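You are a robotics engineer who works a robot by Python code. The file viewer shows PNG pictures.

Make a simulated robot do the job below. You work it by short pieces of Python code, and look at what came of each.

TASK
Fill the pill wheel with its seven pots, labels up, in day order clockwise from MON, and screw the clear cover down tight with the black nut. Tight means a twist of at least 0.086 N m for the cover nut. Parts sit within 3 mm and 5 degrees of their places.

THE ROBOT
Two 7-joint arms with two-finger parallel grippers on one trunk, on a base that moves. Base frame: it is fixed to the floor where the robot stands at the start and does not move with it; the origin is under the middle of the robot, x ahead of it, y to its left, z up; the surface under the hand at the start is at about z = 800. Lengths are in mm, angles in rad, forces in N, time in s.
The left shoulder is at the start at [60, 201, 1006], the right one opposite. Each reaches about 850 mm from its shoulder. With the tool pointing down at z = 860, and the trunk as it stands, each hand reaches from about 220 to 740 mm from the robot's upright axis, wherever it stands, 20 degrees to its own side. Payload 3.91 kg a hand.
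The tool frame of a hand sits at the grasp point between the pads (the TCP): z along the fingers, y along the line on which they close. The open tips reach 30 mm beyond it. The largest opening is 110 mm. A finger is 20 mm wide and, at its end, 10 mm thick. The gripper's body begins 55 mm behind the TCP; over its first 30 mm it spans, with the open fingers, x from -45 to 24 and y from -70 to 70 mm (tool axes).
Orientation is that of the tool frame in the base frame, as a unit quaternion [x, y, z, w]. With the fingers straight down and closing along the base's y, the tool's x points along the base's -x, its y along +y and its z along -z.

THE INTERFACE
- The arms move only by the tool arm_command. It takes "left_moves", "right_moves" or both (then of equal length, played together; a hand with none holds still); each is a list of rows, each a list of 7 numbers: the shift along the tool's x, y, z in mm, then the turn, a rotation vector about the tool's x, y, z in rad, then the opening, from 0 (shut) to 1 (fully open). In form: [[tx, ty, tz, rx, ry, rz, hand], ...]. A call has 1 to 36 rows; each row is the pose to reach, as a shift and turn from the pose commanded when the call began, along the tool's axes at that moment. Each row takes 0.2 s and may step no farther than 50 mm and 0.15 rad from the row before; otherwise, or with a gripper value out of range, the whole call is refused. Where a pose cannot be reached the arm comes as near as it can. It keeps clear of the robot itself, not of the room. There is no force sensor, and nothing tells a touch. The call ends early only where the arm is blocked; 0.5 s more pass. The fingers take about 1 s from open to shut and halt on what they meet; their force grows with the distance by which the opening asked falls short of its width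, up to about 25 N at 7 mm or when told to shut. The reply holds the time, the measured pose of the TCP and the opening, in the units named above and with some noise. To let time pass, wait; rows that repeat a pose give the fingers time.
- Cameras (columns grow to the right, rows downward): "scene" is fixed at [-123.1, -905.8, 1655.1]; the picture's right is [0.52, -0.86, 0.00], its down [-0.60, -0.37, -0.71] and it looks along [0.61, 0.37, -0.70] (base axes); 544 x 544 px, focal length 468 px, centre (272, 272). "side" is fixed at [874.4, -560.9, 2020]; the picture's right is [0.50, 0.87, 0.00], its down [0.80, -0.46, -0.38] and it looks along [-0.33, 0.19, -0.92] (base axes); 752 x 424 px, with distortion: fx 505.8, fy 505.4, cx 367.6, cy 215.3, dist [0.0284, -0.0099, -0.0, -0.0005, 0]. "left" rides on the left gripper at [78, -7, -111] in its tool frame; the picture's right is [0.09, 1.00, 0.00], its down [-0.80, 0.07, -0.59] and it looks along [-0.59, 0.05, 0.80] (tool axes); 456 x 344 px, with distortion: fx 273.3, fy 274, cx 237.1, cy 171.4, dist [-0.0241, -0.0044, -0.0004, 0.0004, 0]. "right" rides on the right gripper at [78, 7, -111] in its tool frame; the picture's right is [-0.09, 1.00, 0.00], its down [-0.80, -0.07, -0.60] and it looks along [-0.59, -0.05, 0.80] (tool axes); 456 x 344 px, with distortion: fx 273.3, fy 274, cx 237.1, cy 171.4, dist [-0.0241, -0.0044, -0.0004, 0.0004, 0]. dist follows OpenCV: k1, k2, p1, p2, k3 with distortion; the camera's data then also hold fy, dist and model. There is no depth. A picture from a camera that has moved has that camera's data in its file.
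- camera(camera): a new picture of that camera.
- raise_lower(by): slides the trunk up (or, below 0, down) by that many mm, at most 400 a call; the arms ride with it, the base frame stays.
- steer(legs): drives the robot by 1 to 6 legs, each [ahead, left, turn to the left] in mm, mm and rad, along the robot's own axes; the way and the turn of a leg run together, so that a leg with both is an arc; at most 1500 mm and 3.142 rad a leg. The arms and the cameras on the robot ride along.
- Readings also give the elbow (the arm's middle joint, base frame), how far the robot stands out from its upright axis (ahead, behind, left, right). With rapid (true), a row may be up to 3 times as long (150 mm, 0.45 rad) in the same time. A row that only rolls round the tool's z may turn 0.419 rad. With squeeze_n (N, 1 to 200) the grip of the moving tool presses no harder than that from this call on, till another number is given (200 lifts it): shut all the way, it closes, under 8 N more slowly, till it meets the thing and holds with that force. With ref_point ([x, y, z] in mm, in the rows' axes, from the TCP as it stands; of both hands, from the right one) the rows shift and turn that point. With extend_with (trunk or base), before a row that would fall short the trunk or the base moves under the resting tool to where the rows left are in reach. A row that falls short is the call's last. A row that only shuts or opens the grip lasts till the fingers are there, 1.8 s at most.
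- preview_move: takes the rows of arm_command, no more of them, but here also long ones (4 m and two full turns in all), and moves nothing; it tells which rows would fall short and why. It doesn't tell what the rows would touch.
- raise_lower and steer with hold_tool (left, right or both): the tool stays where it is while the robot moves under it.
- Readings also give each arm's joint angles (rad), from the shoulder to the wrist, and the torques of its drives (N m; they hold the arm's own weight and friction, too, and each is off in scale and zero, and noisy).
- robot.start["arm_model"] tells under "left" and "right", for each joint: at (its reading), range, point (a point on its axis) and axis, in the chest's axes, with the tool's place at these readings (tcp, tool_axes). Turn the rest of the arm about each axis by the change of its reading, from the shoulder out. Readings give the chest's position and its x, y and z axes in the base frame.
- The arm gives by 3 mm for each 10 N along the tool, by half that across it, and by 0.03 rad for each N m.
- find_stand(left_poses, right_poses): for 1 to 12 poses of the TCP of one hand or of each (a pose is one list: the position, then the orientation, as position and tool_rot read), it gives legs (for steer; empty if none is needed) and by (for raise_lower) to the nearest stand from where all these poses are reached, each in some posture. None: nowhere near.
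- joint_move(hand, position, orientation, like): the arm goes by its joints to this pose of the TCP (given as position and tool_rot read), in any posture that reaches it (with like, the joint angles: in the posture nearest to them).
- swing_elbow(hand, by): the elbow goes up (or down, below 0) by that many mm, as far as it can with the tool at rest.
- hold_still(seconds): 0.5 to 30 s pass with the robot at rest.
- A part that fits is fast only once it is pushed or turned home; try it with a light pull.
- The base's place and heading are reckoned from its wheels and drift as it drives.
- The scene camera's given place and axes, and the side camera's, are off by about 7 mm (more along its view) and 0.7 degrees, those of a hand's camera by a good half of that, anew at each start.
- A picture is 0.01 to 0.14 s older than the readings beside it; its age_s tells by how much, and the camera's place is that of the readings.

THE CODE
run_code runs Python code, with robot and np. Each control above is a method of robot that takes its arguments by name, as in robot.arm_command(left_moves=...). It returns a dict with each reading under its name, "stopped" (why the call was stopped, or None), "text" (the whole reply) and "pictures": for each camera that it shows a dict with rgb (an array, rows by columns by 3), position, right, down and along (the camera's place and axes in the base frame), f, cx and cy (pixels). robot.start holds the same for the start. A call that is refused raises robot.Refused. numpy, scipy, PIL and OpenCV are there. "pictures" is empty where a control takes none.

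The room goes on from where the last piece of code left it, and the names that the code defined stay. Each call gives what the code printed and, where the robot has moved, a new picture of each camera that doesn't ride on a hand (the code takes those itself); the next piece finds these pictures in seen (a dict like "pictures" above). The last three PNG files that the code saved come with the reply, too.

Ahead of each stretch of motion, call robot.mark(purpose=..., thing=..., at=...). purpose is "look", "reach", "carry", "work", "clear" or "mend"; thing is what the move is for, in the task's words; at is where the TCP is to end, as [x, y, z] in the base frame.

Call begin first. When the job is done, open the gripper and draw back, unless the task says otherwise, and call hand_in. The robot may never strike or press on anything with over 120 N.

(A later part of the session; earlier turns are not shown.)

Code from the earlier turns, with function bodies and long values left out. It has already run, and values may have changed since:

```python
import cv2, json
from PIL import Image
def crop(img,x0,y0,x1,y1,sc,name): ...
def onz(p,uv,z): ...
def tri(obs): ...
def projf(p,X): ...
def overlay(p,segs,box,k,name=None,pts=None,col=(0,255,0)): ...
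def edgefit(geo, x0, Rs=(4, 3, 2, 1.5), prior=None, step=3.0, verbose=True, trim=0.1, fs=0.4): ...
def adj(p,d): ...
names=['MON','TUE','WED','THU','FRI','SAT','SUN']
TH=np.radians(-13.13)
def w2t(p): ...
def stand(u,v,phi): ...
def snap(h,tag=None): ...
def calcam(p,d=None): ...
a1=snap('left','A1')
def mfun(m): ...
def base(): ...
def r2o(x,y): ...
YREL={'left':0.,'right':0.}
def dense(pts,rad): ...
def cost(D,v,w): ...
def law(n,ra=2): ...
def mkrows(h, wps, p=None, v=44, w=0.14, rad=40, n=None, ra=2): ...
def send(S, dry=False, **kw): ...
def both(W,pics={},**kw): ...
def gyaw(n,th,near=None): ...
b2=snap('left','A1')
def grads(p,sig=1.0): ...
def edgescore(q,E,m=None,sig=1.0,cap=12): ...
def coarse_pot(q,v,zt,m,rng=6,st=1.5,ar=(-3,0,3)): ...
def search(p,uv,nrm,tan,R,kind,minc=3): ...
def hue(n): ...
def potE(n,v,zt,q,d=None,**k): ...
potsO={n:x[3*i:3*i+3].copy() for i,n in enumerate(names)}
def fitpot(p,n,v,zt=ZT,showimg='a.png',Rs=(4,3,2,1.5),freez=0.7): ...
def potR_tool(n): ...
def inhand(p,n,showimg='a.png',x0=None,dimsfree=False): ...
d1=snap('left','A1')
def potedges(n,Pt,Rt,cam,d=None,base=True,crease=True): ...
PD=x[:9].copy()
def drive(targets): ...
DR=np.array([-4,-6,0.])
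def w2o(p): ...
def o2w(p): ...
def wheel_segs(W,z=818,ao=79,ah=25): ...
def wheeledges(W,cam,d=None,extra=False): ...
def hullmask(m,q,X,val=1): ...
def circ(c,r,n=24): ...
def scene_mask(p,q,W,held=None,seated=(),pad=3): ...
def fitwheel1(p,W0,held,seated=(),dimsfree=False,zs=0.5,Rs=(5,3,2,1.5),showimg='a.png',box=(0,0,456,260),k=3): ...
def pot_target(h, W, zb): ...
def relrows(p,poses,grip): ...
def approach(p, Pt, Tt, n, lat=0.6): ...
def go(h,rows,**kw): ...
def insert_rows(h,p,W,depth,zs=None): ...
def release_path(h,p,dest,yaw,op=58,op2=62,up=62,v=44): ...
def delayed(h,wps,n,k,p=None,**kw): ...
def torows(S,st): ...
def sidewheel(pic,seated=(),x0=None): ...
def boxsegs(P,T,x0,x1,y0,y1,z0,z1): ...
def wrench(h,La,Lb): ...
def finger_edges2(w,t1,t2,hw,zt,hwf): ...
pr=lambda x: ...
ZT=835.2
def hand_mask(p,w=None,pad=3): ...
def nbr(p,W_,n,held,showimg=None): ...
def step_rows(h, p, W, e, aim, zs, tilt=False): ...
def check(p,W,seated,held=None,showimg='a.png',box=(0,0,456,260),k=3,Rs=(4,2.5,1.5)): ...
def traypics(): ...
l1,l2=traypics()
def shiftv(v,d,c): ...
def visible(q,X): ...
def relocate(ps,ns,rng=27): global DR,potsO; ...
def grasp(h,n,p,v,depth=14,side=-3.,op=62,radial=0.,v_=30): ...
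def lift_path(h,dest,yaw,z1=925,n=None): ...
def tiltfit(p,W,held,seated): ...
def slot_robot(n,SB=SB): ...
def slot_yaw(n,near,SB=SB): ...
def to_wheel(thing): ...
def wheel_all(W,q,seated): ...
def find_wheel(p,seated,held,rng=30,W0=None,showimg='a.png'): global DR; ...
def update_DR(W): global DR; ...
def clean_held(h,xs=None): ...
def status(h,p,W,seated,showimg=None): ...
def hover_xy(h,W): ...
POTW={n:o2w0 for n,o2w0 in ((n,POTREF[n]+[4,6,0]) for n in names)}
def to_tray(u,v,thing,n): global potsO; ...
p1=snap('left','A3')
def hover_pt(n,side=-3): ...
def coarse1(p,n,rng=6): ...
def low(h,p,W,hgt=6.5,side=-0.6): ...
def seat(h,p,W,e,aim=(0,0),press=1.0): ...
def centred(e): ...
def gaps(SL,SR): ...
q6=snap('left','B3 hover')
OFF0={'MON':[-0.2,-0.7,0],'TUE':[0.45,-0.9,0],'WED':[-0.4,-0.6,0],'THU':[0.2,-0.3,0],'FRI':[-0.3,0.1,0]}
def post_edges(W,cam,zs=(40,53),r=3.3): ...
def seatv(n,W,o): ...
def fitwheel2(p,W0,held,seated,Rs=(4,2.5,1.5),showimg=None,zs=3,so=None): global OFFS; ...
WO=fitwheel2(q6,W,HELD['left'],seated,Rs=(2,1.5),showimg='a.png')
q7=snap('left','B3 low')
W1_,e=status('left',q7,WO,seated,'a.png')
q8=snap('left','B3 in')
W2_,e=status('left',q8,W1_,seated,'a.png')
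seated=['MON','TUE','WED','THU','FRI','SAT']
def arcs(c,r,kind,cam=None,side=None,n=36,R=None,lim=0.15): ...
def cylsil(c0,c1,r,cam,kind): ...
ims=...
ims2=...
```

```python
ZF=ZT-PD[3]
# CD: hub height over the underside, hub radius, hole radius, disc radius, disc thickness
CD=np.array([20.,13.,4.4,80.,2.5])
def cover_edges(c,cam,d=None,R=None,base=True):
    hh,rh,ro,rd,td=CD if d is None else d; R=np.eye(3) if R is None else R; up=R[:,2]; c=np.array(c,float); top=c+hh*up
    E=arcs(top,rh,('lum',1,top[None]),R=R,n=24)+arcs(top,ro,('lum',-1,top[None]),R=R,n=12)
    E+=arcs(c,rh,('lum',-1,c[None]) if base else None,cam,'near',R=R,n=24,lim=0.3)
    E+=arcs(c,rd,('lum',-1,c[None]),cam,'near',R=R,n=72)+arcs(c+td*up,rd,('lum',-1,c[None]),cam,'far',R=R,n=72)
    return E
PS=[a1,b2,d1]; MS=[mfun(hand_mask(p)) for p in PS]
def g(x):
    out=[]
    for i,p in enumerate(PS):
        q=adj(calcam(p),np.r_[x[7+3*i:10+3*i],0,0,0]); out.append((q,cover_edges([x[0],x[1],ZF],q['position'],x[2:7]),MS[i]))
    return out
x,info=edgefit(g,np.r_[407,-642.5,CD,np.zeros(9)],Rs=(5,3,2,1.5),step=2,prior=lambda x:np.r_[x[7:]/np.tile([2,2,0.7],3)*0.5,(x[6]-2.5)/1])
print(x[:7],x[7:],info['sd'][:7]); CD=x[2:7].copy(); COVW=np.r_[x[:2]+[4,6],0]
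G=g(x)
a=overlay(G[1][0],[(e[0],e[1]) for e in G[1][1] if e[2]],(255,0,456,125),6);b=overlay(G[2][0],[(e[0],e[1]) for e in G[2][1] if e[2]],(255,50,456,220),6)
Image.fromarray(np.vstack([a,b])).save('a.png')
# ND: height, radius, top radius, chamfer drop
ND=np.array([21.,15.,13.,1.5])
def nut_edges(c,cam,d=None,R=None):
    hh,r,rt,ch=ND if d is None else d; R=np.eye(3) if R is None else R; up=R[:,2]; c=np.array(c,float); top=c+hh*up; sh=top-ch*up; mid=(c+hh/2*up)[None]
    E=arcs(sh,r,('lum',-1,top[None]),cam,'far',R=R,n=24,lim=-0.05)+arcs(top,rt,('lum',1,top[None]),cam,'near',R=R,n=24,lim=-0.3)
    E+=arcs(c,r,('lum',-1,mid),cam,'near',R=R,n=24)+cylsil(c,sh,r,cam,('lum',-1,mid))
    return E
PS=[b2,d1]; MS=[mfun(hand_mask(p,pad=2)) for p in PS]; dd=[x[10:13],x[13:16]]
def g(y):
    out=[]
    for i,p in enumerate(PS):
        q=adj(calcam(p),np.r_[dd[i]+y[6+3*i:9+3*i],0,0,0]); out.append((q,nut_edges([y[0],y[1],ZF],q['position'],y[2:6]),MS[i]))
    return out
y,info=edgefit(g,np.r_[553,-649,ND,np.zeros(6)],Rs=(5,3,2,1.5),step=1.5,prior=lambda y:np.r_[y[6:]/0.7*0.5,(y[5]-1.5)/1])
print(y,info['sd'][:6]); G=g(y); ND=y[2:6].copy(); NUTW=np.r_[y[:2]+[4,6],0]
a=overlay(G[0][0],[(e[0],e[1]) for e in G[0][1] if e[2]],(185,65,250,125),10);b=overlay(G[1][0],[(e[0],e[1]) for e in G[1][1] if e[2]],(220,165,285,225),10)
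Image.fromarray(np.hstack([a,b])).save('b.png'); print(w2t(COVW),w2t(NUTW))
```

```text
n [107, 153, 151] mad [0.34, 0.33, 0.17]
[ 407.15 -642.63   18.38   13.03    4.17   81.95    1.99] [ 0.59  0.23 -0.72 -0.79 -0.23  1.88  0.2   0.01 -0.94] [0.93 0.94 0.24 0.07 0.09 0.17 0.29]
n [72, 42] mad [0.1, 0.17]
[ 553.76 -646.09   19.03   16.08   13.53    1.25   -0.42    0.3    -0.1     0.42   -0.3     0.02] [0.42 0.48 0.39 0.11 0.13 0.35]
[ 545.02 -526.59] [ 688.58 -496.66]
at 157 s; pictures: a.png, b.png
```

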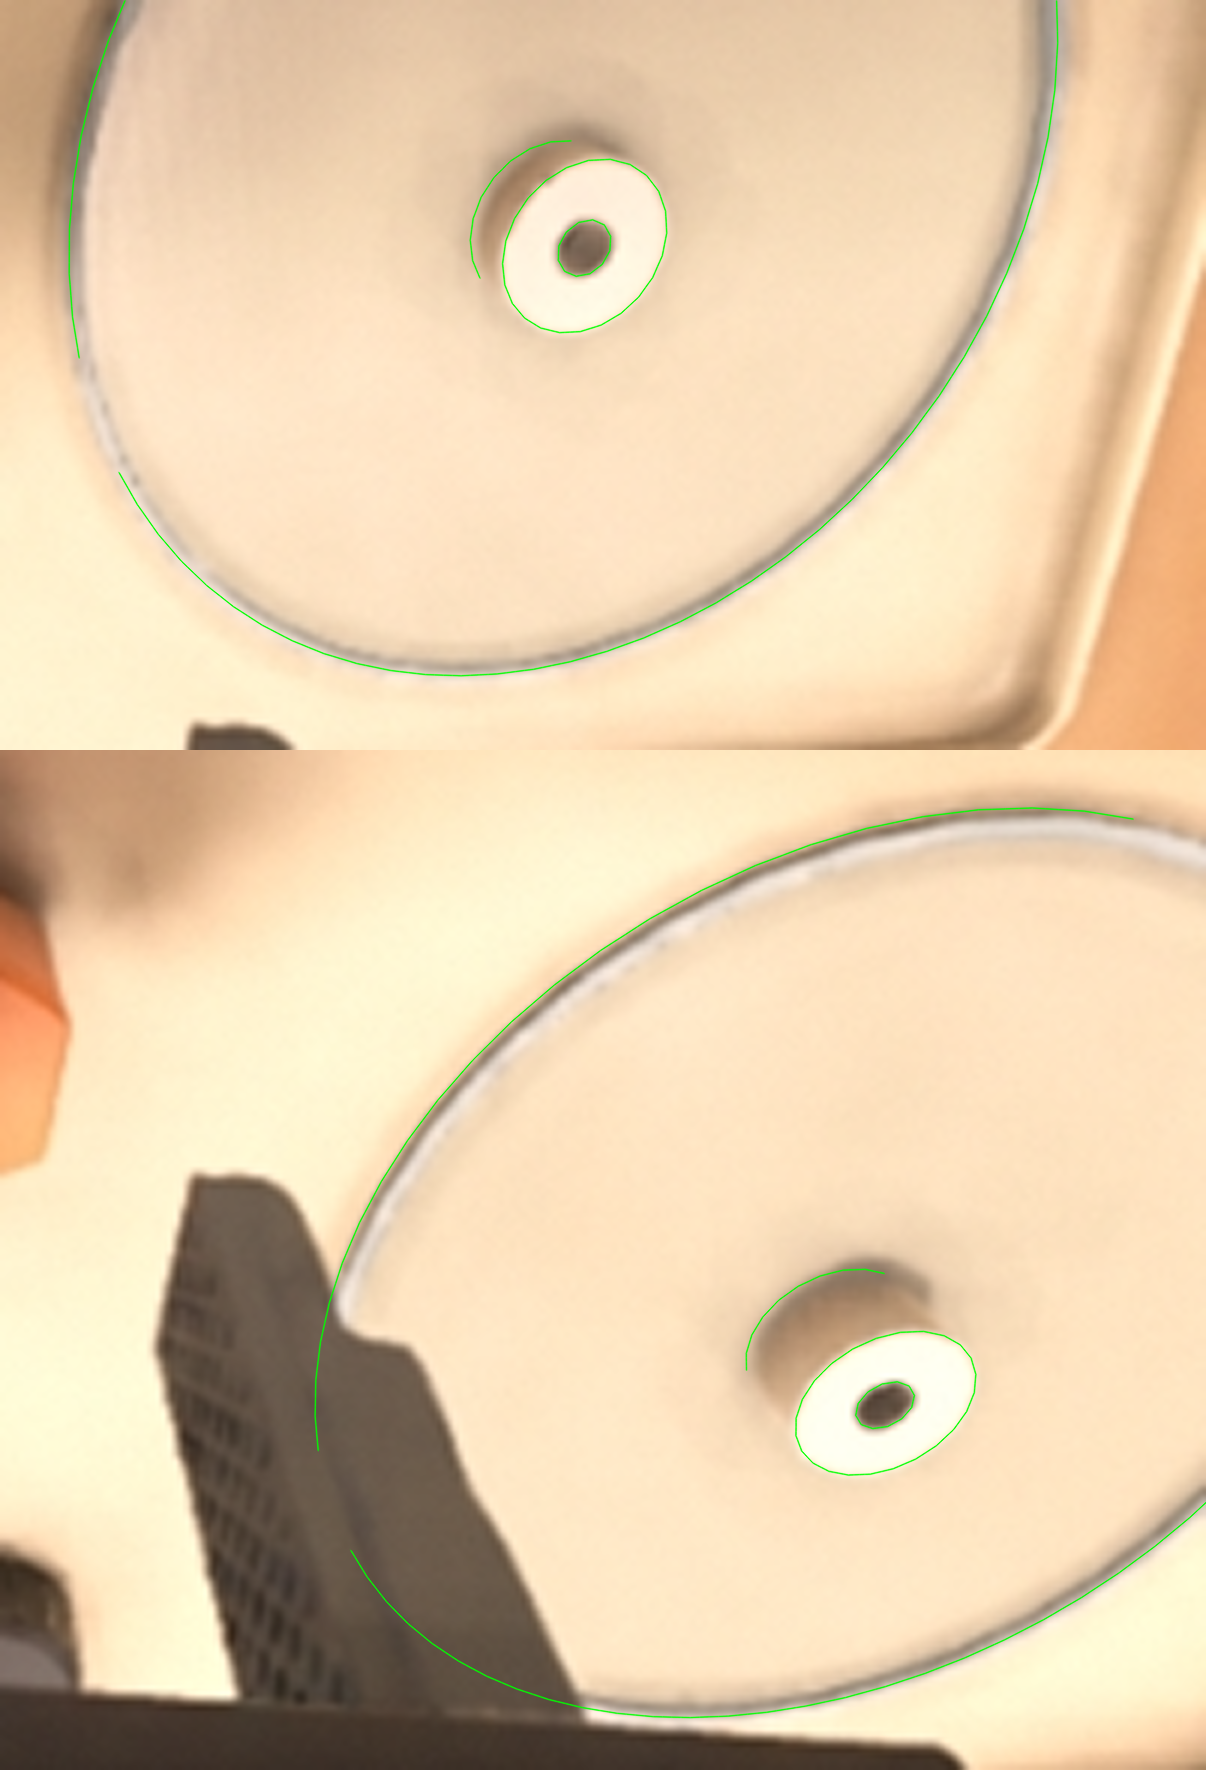

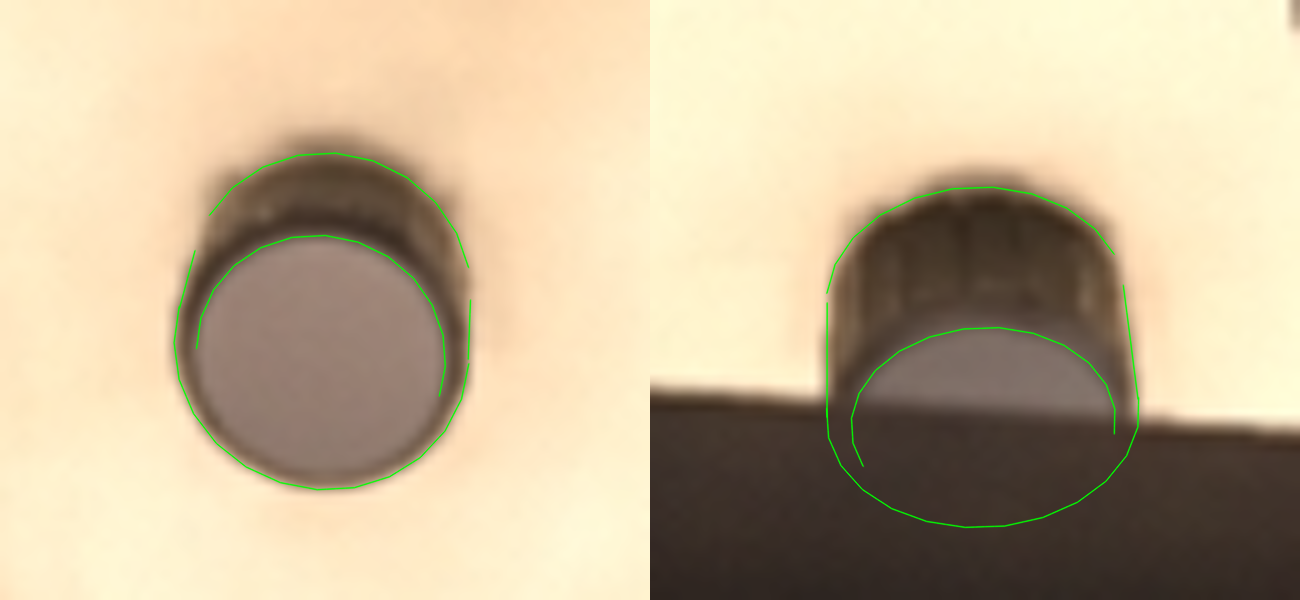

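```python
cl=r2o(500,110)
SL=release_path('left',q8,[cl[0],cl[1],975],np.radians(-65),op=57,op2=46)
robot.mark(purpose='clear',thing='SAT pot',at=[float(cl[0]),float(cl[1]),975.])
r=send({'left':SL})
r1=snap('left','B3 after')
W=fitwheel2(r1,np.r_[W1_[:3],818],None,seated,Rs=(5,3,2)); W=fitwheel2(r1,W,None,seated,Rs=(2,1.5),showimg='b.png',so=0.6)
update_DR(W)
def to_tray(u,v,thing,at):
    global potsO
    potsO={k:w2o(POTW[k]) for k in names}; at=w2o(at)
    robot.mark(purpose='reach',thing=thing,at=[float(at[0]),float(at[1]),975.])
    r=drive([w2o(stand(329,712,-90)),w2o(stand(-41,342,0))])
    print('corner',w2t(o2w(base())),np.degrees(o2w(base())[2]-TH).round(1))
    if r['stopped'] is None: drive([w2o(stand(u,v,0))])
    print('aim',(u,v),'got',w2t(o2w(base())),np.degrees(o2w(base())[2]-TH).round(1))
```

```text
rows 7 preview: every row is in reach
t 158.8 stopped None base [964.2, 442.0, -1.906] chest [964.6, 439.8, 1005.5]
  left [905.4, -67.4, 975.1] yaw -174.2 w 45.6 q [-0.291, 0.586, 0.038, 1.478, -0.374, 1.215, -0.653] tq [-4.05, -10.6, 2.28, -5.16, -0.11, -0.04, -0.01]
  right [649.1, 31.4, 984.0] yaw -43.1 w 56.9 q [-0.215, 0.499, 0.016, 1.531, -0.372, 1.218, -0.777] tq [-6.55, -11.65, 1.58, -7.56, 0.03, -0.03, 0.04]
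wheel [898.56  18.28] 164.81 817.4 n [54, 362] mad [0.29, 0.24] {'MON': [-0.2, -0.7], 'TUE': [0.4, -0.9], 'WED': [-0.4, -0.6], 'THU': [0.2, -0.3], 'FRI': [-0.3, 0.1], 'SAT': [0.7, 0.3]}
wheel [899.2  18. ] 165.05 818.3 n [29, 362] mad [0.27, 0.16] {'MON': [-0.3, -1.1], 'TUE': [0.2, -1.0], 'WED': [-0.9, -0.3], 'THU': [0.2, -0.2], 'FRI': [-0.9, -0.3], 'SAT': [0.5, -0.1]}
DR [-20.97  19.21] -1.2 stand [850.85 651.39] -94.9
at 159 s; pictures: scene, side, b.png
```

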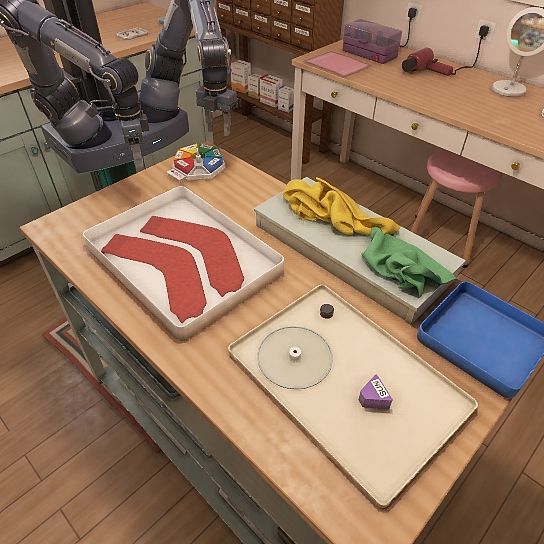

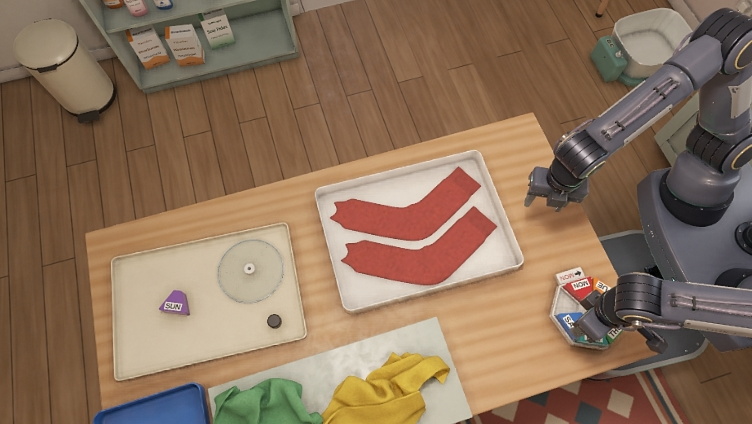

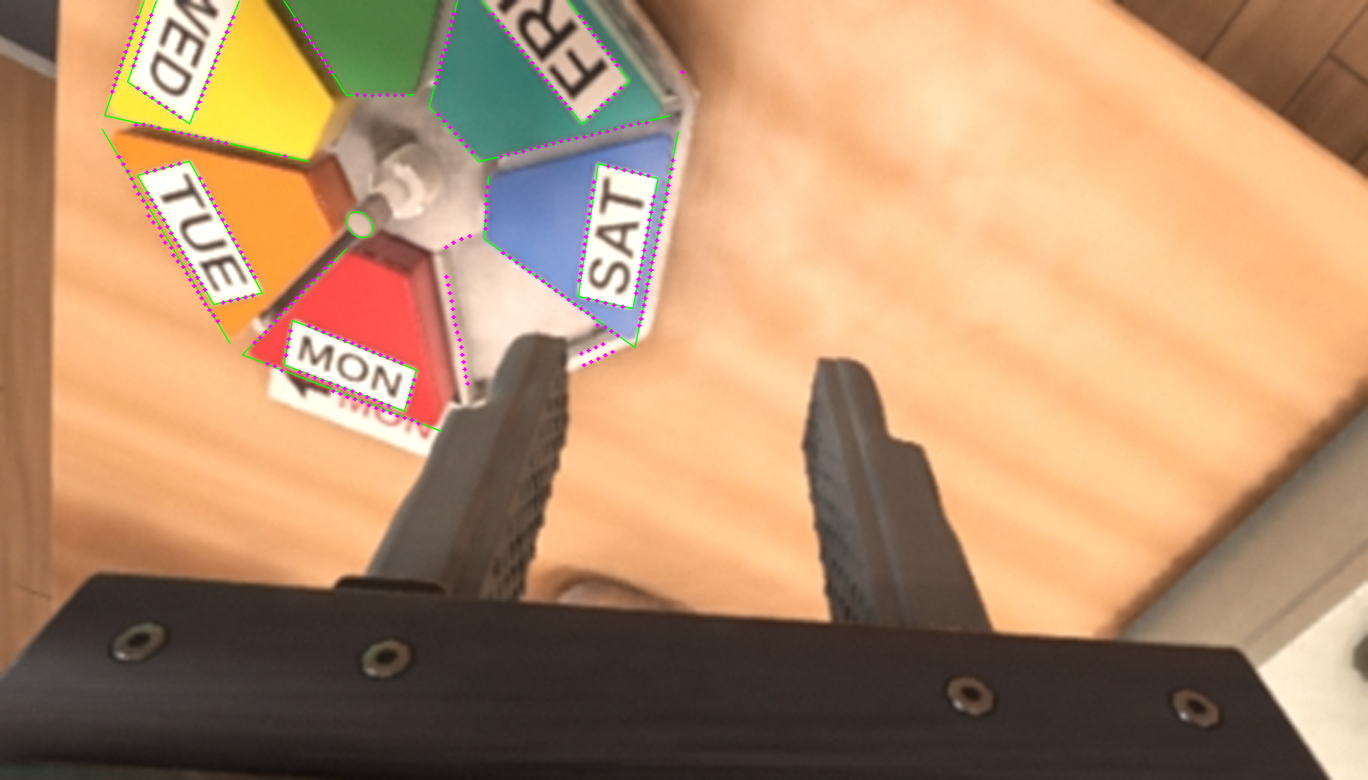

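```python
to_tray(10,-615,'SUN pot and the clear cover on the tray',COVW)
s1=snap('left','A4');s2=snap('right','A4')
covO=w2o(COVW); nutO=w2o(NUTW); ims=[]
for p in(s1,s2):
    q=calcam(p); E=[]
    if visible(q,np.r_[potsO['SUN'][:2],ZT]): E+=potE('SUN',potsO['SUN'],ZT,q)
    if visible(q,np.r_[covO[:2],ZF]): E+=cover_edges(np.r_[covO[:2],ZF],q['position'])
    if visible(q,np.r_[nutO[:2],ZF]): E+=nut_edges(np.r_[nutO[:2],ZF],q['position'])
    ims.append(overlay(q,[(e[0],e[1]) for e in E if e[2]],(0,0,456,230),2))
Image.fromarray(np.vstack(ims)).save('a.png')
```

```text
[[ -38.34 -524.11    0.09]
 [   0.   -581.19    1.57]]
t 165.8 stopped None base [11.6, 355.9, -0.223] chest [13.1, 357.4, 1006.4]
  left [525.2, 351.0, 974.5] yaw -77.9 w 45.6 q [-0.291, 0.586, 0.038, 1.48, -0.375, 1.213, -0.653] tq [-3.52, -11.11, 2.15, -5.09, -0.03, -0.08, -0.03]
  right [453.7, 88.0, 982.9] yaw 53.1 w 56.9 q [-0.215, 0.499, 0.016, 1.531, -0.372, 1.218, -0.777] tq [-6.46, -11.44, 1.76, -7.5, 0.03, -0.07, 0.05]
corner [-50.67 336.1 ] 1.3
[[  50.02 -951.74   -0.02]]
t 170.7 stopped None base [-167.9, -573.3, -0.258] chest [-164.8, -571.8, 1005.6]
  left [345.6, -591.1, 974.5] yaw -79.9 w 45.6 q [-0.291, 0.586, 0.038, 1.48, -0.375, 1.213, -0.653] tq [-3.61, -11.18, 2.52, -4.81, 0.01, -0.11, -0.02]
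  right [267.1, -854.0, 983.6] yaw 51.3 w 56.9 q [-0.215, 0.499, 0.016, 1.531, -0.37, 1.218, -0.777] tq [-6.63, -11.37, 1.65, -7.39, -0.04, 0.01, 0.07]
aim (10, -615) got [   6.89 -608.22] -0.5
at 171 s; pictures: scene, side, a.png
```

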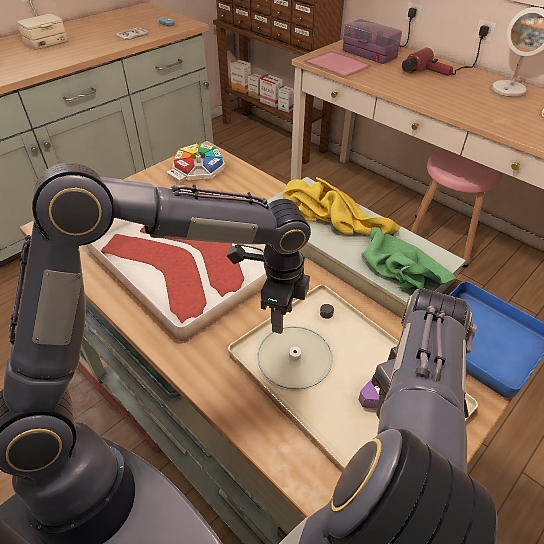

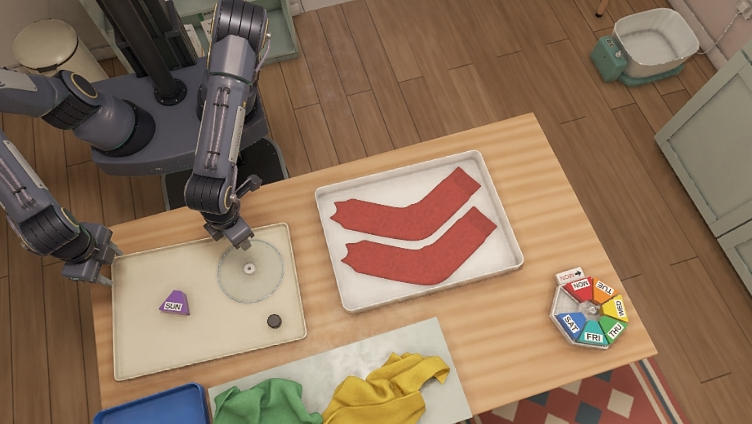

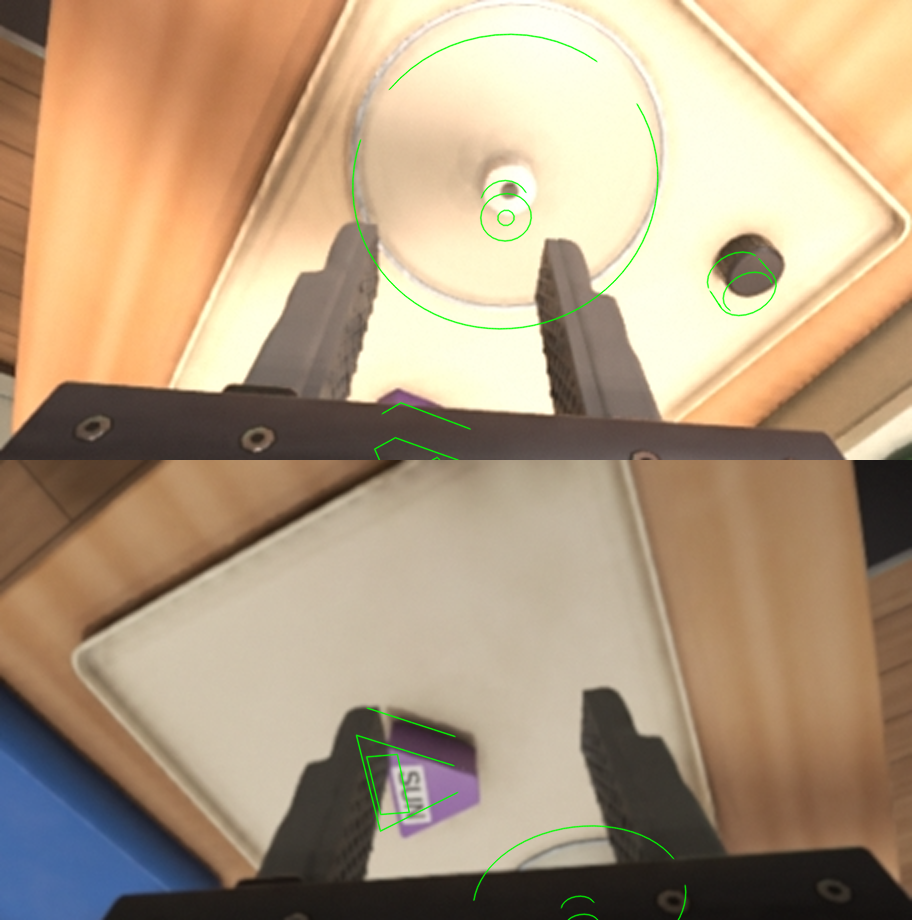

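```python
def fitcover(p,c0,zs=0.5,showimg='a.png',Rs=(5,3,2,1.5)):
    q=calcam(p); mf=mfun(hand_mask(p))
    g=lambda x:[(q,cover_edges(x,q['position']),mf)]
    x,info=edgefit(g,c0,Rs=Rs,step=2,prior=lambda x:[(x[2]-c0[2])/zs*0.1])
    print('cover',x,'hub top in tool',p['T'].T@(x+[0,0,CD[0]]-p['P']))
    if showimg: overlay(q,[(e[0],e[1]) for e in g(x)[0][1] if e[2]],(60,0,420,230),3,showimg,pts=info['M'][0][2])
    return x
c0=onz(calcam(s1),[(254.7,94.7)],ZF+CD[0])[0]; c0[2]=ZF
cv=fitcover(s1,c0,showimg=None)
d=np.r_[cv[:2]-covO[:2],0]; print('shift',d); DR=DR+d; potsO={k:w2o(POTW[k]) for k in names}; nutO=w2o(NUTW)
vs=fitpot(s2,'SUN',coarse1(s2,'SUN',7.5),ZT,showimg='b.png'); potsO['SUN']=vs[:3]
S={'left':mkrows('left',[[cv[0],cv[1],905,YREL['left'],42],[cv[0],cv[1],872,YREL['left'],42]],s1,v=32,rad=25)}
robot.mark(purpose='reach',thing='clear cover (its hub)',at=[float(cv[0]),float(cv[1]),837.])
r=send(S)
s3=snap('left','A4 hover'); cv=fitcover(s3,cv)
```

```text
n [148] mad [0.22]
cover [ 375.45 -613.38  796.43] hub top in tool [-26.6   24.95 159.52]
shift [-1.33 12.49  0.  ]
n [85] mad [0.24]
SUN fit [ 358.8  -794.81] -39.5 ztop 836.2 in tool [-103.91  -34.3   147.22]
rows 6 preview: every row is in reach
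t 172.8 stopped None base [-167.9, -573.2, -0.258] chest [-164.7, -572.2, 1005.6]
  left [374.1, -614.0, 873.6] yaw -79.9 w 42.6 q [-0.246, 0.819, 0.012, 1.438, -0.408, 1.018, -0.639] tq [-3.95, -13.45, 2.05, -4.38, -0.08, -0.04, -0.04]
  right [267.0, -854.5, 983.5] yaw 51.3 w 56.9 q [-0.215, 0.497, 0.016, 1.531, -0.372, 1.218, -0.777] tq [-6.35, -11.15, 1.76, -7.6, 0.02, -0.03, 0.02]
n [233] mad [0.51]
cover [ 373.58 -613.45  798.1 ] hub top in tool [ 1.11 -0.24 55.7 ]
at 173 s; pictures: scene, side, b.png, a.png
```

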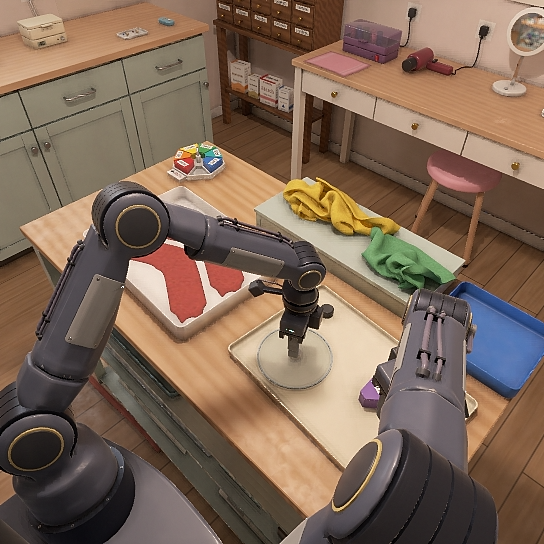

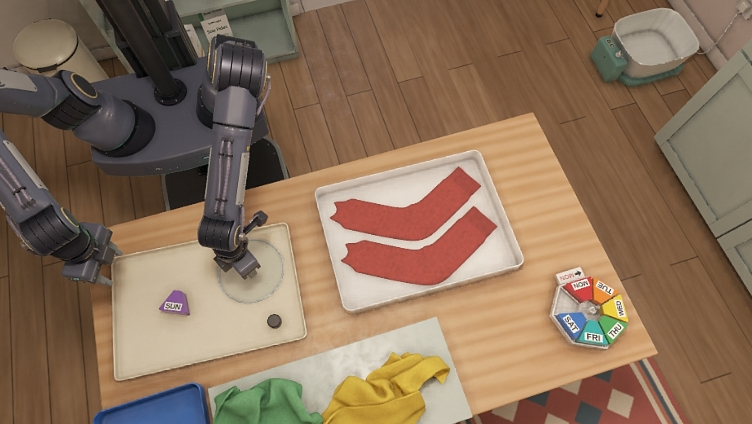

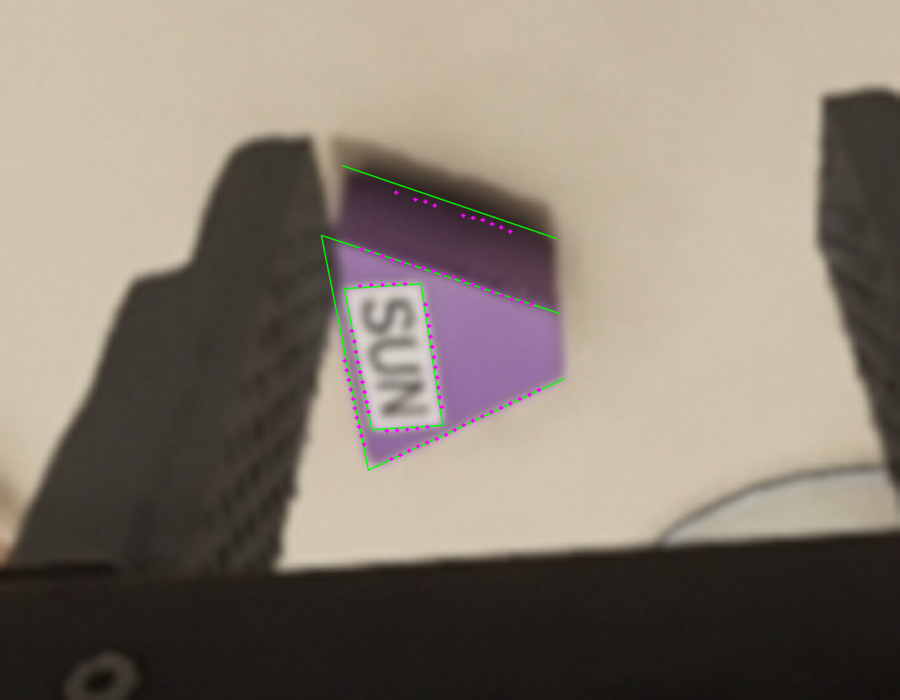

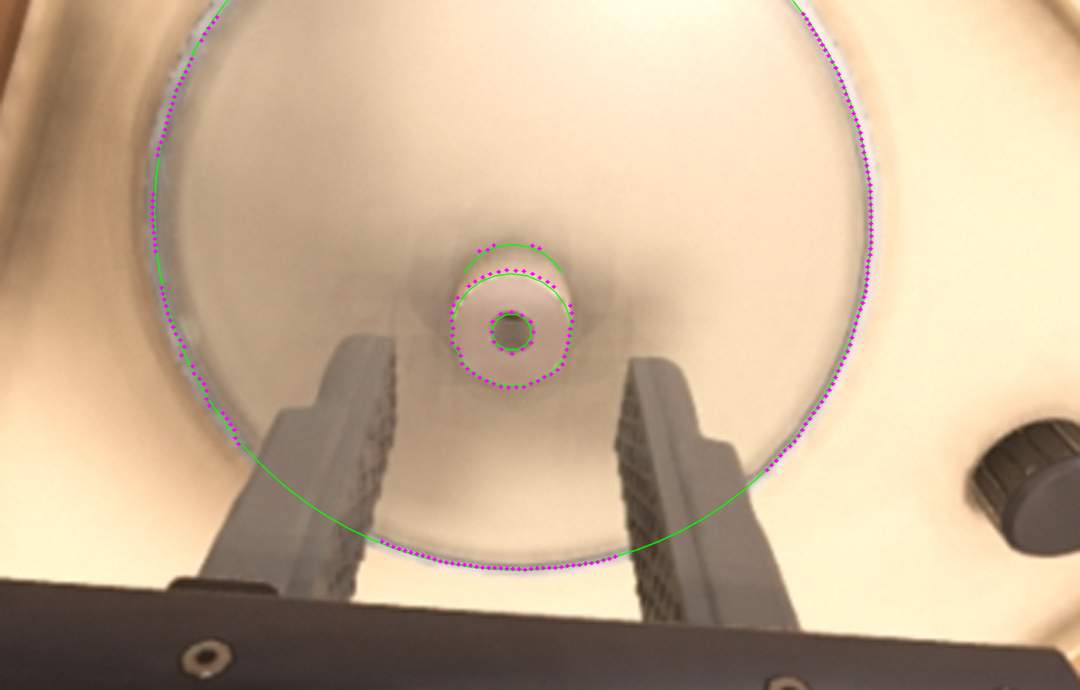

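```python
def hub_edges(top,rh,ro,R=None,kind='edge'):
    return arcs(top,rh,kind,R=R,n=24)+arcs(top,ro,kind,R=R,n=12)
q=calcam(s3); mf=mfun(hand_mask(s3)); zt=ZF+CD[0]
c0=onz(q,projf(q,cv+[0,0,CD[0]]),zt)[0]
g=lambda x:[(q,hub_edges(np.r_[x[:2],zt],x[2],x[3]),mf)]
x,info=edgefit(g,np.r_[c0[:2],13,4.4],Rs=(2,1.5),step=1.2); print(x,s3['P'],s3['rd'][0],s3['T'].T@(np.r_[x[:2],zt]-s3['P']))
overlay(q,[(e[0],e[1]) for e in g(x)[0][1]],(195,70,265,140),10,'a.png',pts=info['M'][0][2])
z=ZF+6.5+30
ps,st=mkrows('left',[[x[0],x[1],z+18,YREL['left'],42],[x[0],x[1],z,YREL['left'],42]],s3,v=16,rad=8)
ps=np.vstack([ps,np.r_[ps[-1][:4],0]])
robot.mark(purpose='reach',thing='clear cover (its hub)',at=[float(x[0]),float(x[1]),float(z)])
r=send({'left':(ps,st)})
s4=snap('left','A4 cover held'); print(s4['P']); crop(s4['rgb'],150,60,320,220,6,'b.png')
```

```text
n [126] mad [0.4]
[ 373.3  -611.84   13.26    4.61] [ 374.14 -614.49  872.18] [ 374.1 -614.   873.6] [ 2.75 -0.24 52.48]
rows 6 preview: every row is in reach
t 174.7 stopped None base [-167.9, -573.2, -0.258] chest [-164.6, -572.2, 1005.6]
  left [373.5, -611.8, 837.2] yaw -79.9 w 25.2 q [-0.232, 0.874, -0.005, 1.464, -0.429, 0.932, -0.625] tq [-4.11, -13.75, 2.26, -4.43, -0.02, -0.11, 0.0]
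  right [267.0, -854.4, 983.5] yaw 51.3 w 56.9 q [-0.215, 0.497, 0.016, 1.531, -0.372, 1.218, -0.777] tq [-6.55, -11.26, 1.65, -7.58, 0.04, -0.04, 0.03]
[ 374.91 -611.35  837.66]
at 175 s; pictures: scene, side, a.png, b.png
```

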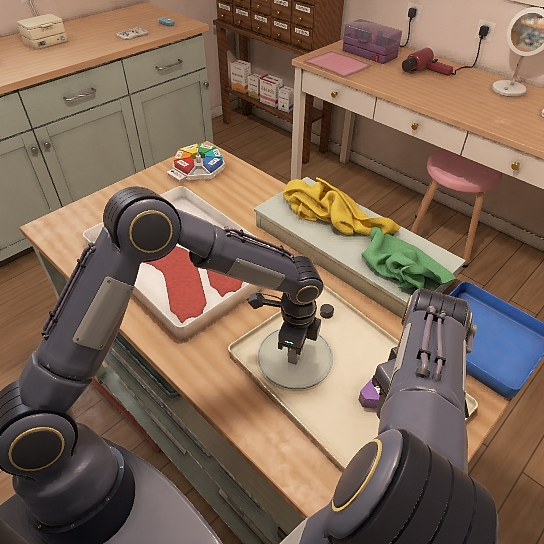

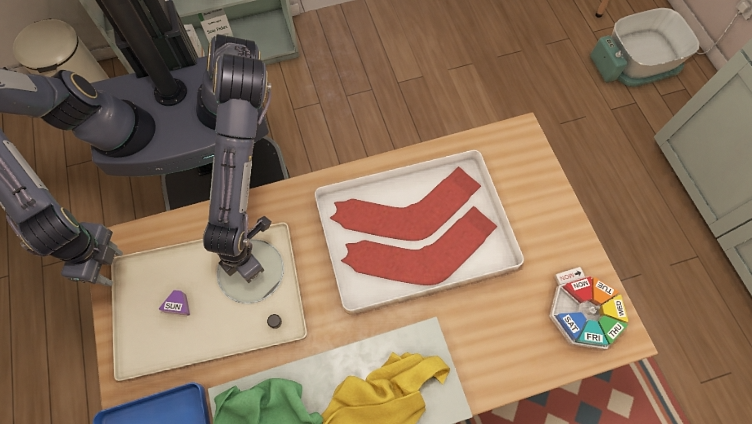

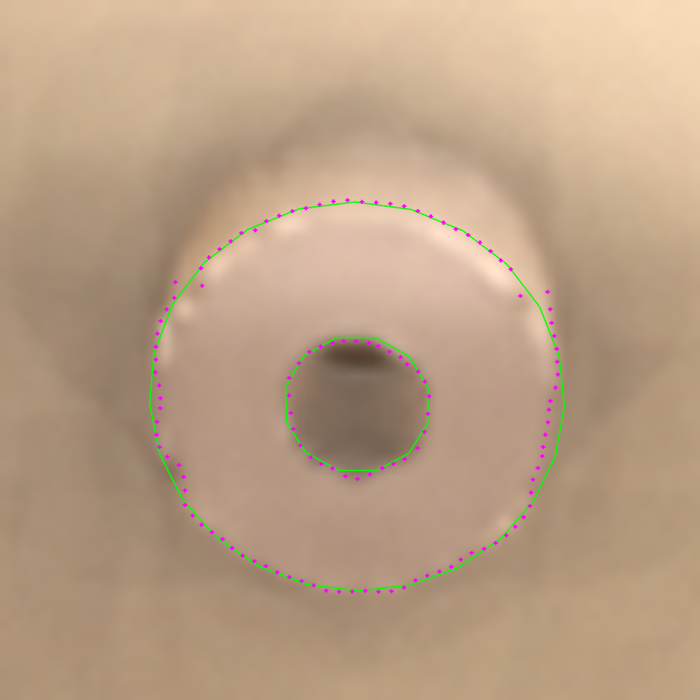

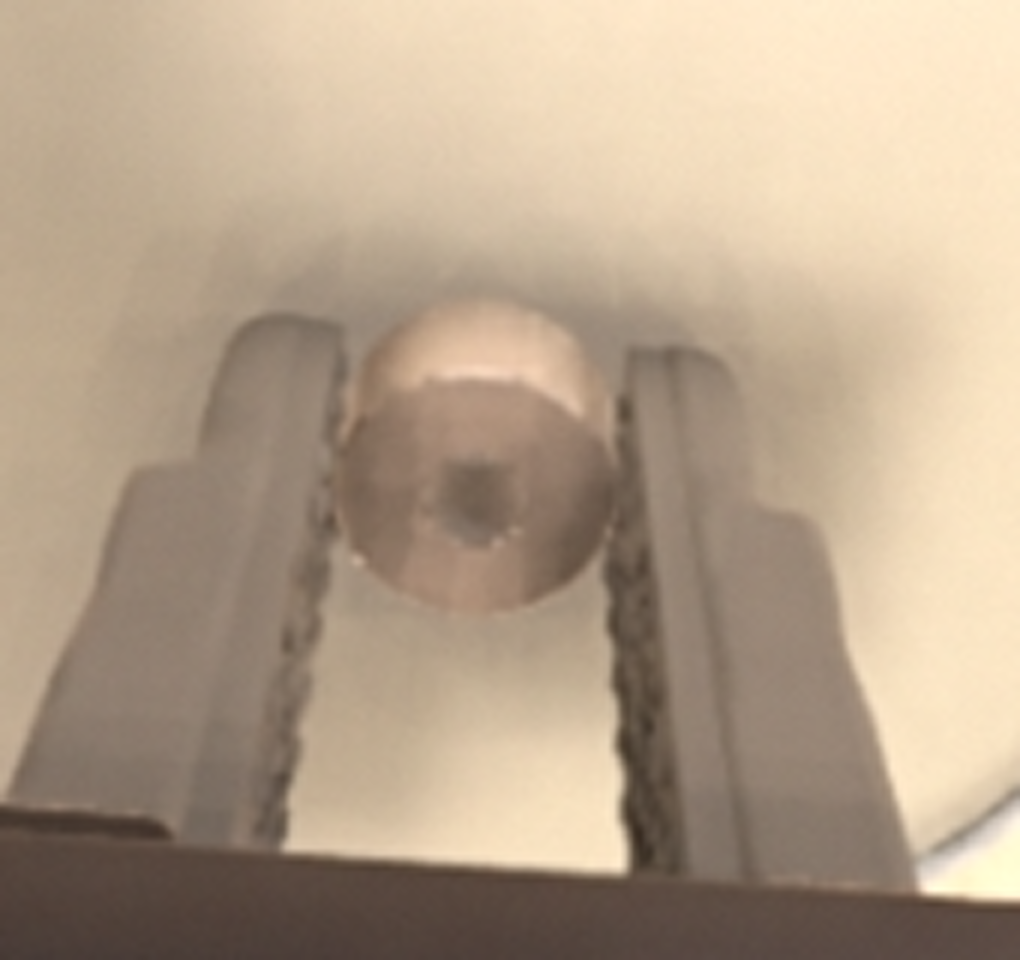

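```python
cl=r2o(470,295)
SL=lift_path('left',[cl[0],cl[1],965],YREL['left'],z1=915)
c=hover_pt('SUN',0)
SR=delayed('right',[[c[0],c[1],895,gyaw('SUN',potsO['SUN'][2],YREL['right']),62]],len(SL[0]),5)
gaps(SL,SR)
robot.mark(purpose='reach',thing='SUN pot (the left hand lifts the cover)',at=[float(c[0]),float(c[1]),895.])
r=send({'right':SR,'left':SL})
s5=snap('right','A4 hover'); v=fitpot(s5,'SUN',coarse1(s5,'SUN'),ZT)
s6=snap('left','A4 carry')
Image.fromarray(np.hstack([cv2.resize(p['rgb'][:230],None,fx=2,fy=2,interpolation=cv2.INTER_CUBIC) for p in(s4,s6)])).save('b.png')
crop(s6['rgb'],150,60,320,220,6,'c.png')
```

```text
[264, 264, 269, 294, 329, 359, 382, 392, 394, 392, 387]
rows 11 preview: every row is in reach
t 178.6 stopped None base [-167.8, -573.2, -0.258] chest [-164.5, -571.4, 1005.6]
  left [366.4, -406.0, 965.3] yaw -79.4 w 25.2 q [0.061, 0.377, -0.024, 1.613, -0.37, 1.141, -1.058] tq [-3.44, -10.39, 2.2, -5.31, -0.07, -0.04, 0.03]
  right [359.1, -794.8, 895.1] yaw 50.3 w 61.6 q [-0.272, 0.88, 0.012, 1.257, -0.382, 1.133, -0.67] tq [-8.08, -15.88, 1.58, -6.91, 0.03, 0.0, -0.01]
n [205] mad [0.13]
SUN fit [ 358.26 -793.35] -39.3 ztop 836.2 in tool [ 0.88  1.76 58.18]
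at 179 s; pictures: scene, side, a.png, b.png, c.png
```

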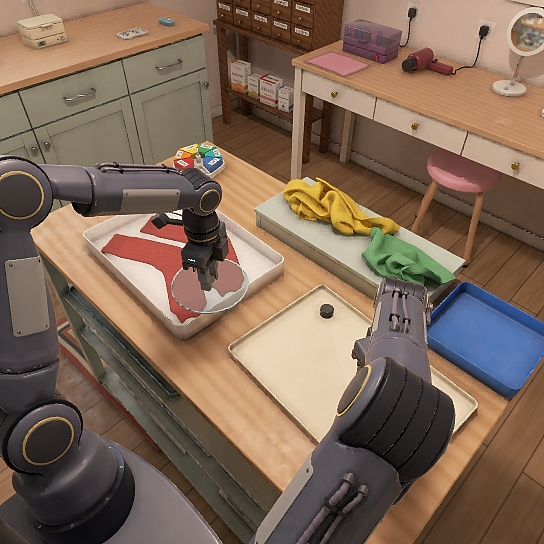

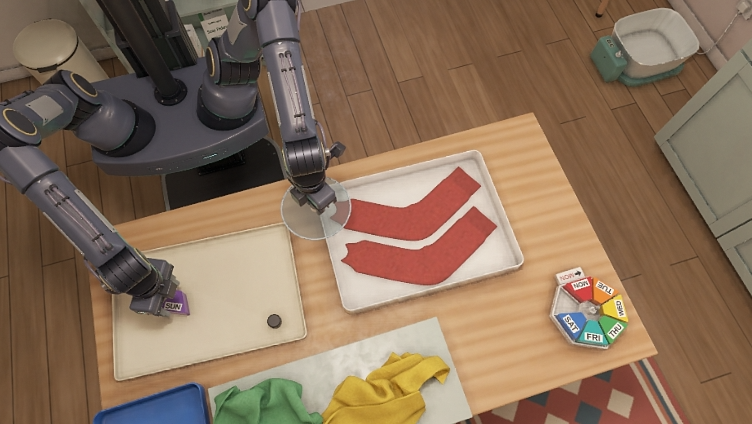

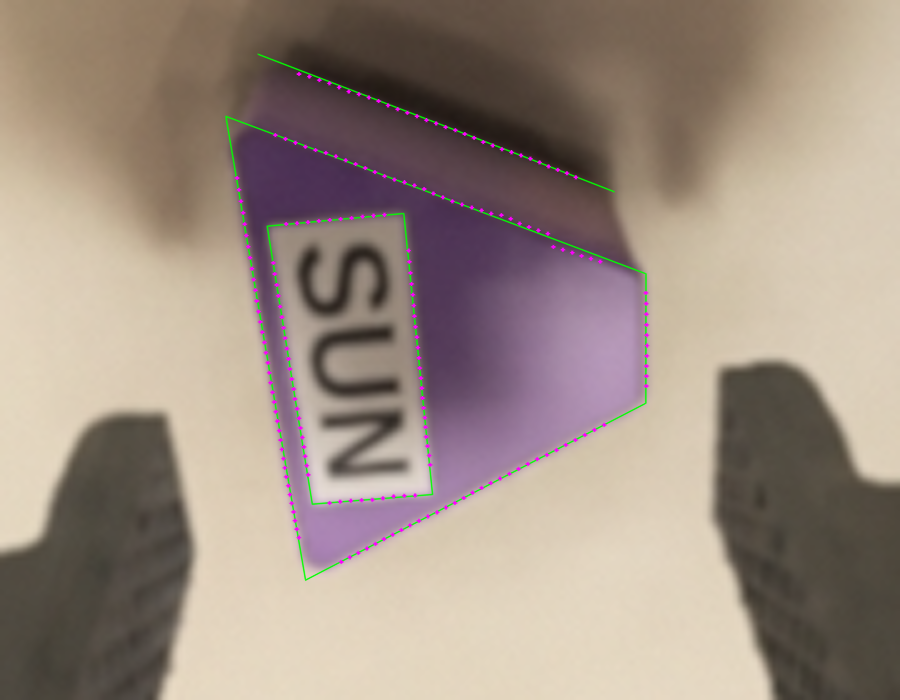

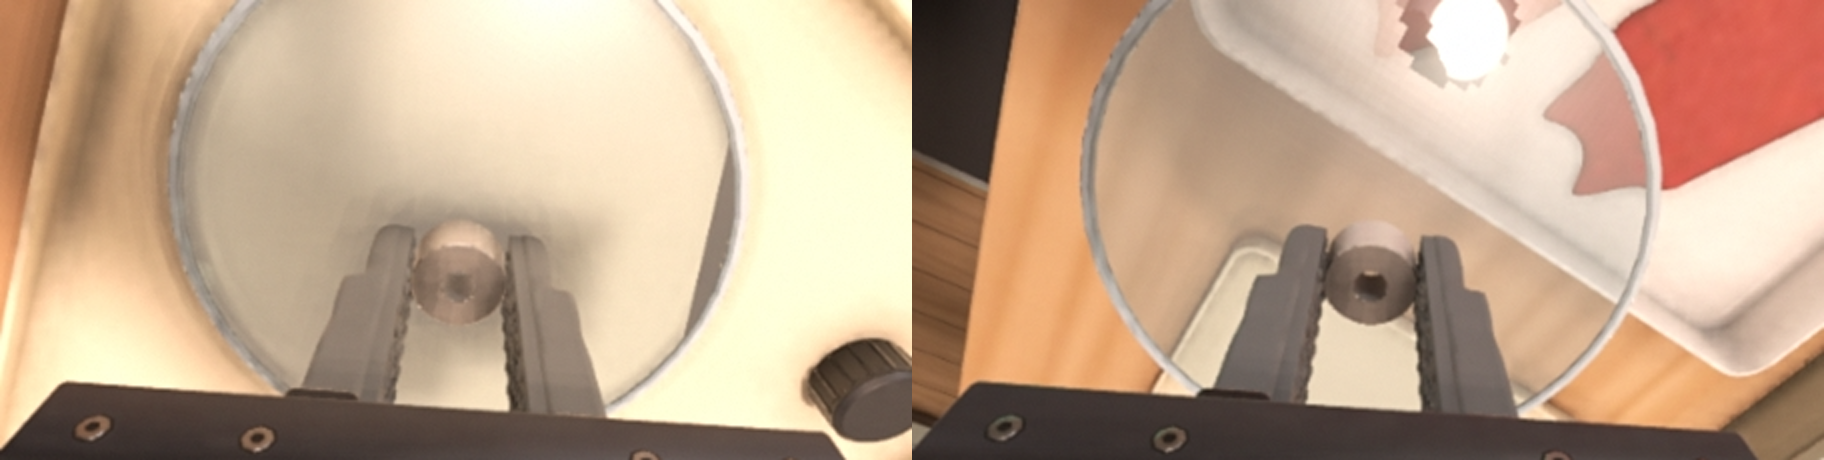

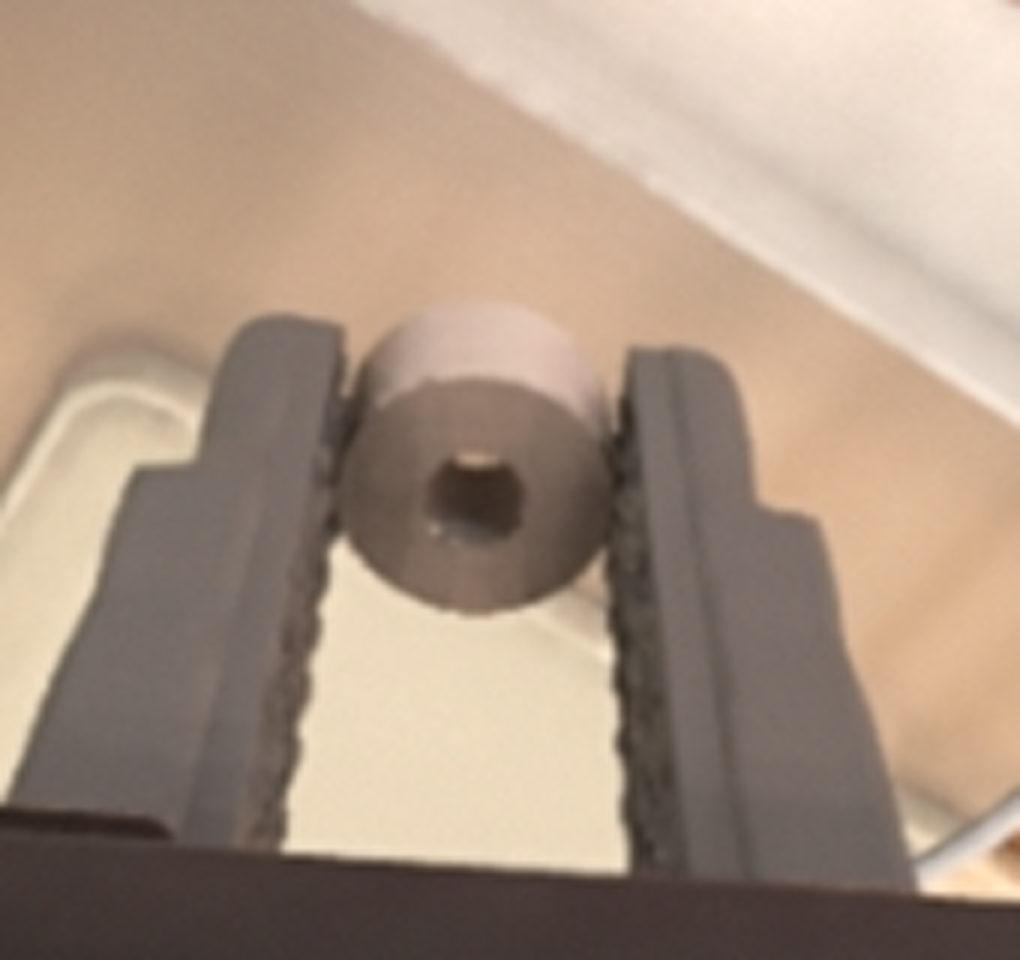

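```python
r=grasp('right','SUN',s5,v,side=-0.3,v_=20,depth=13)
s7=snap('right','A4 SUN held'); x=inhand(s7,'SUN',x0=[0,0,17,0,0,0],showimg='a.png')
```

```text
rows 6 preview: every row is in reach
t 181.0 stopped None base [-167.9, -573.2, -0.258] chest [-164.4, -571.4, 1005.6]
  left [366.4, -406.0, 965.3] yaw -79.4 w 25.2 q [0.061, 0.377, -0.024, 1.613, -0.37, 1.141, -1.058] tq [-3.27, -10.37, 2.47, -5.42, -0.03, -0.09, 0.08]
  right [356.7, -793.8, 853.2] yaw 50.8 w 49.8 q [-0.251, 0.934, 0.003, 1.293, -0.398, 1.044, -0.667] tq [-9.03, -16.55, 1.57, -6.72, 0.0, -0.07, 0.05]
n [238] mad [0.1]
SUN in hand [-1.44  0.12 17.25] [ 0.4  -0.18  0.08] []
at 181 s; pictures: scene, side, a.png
```

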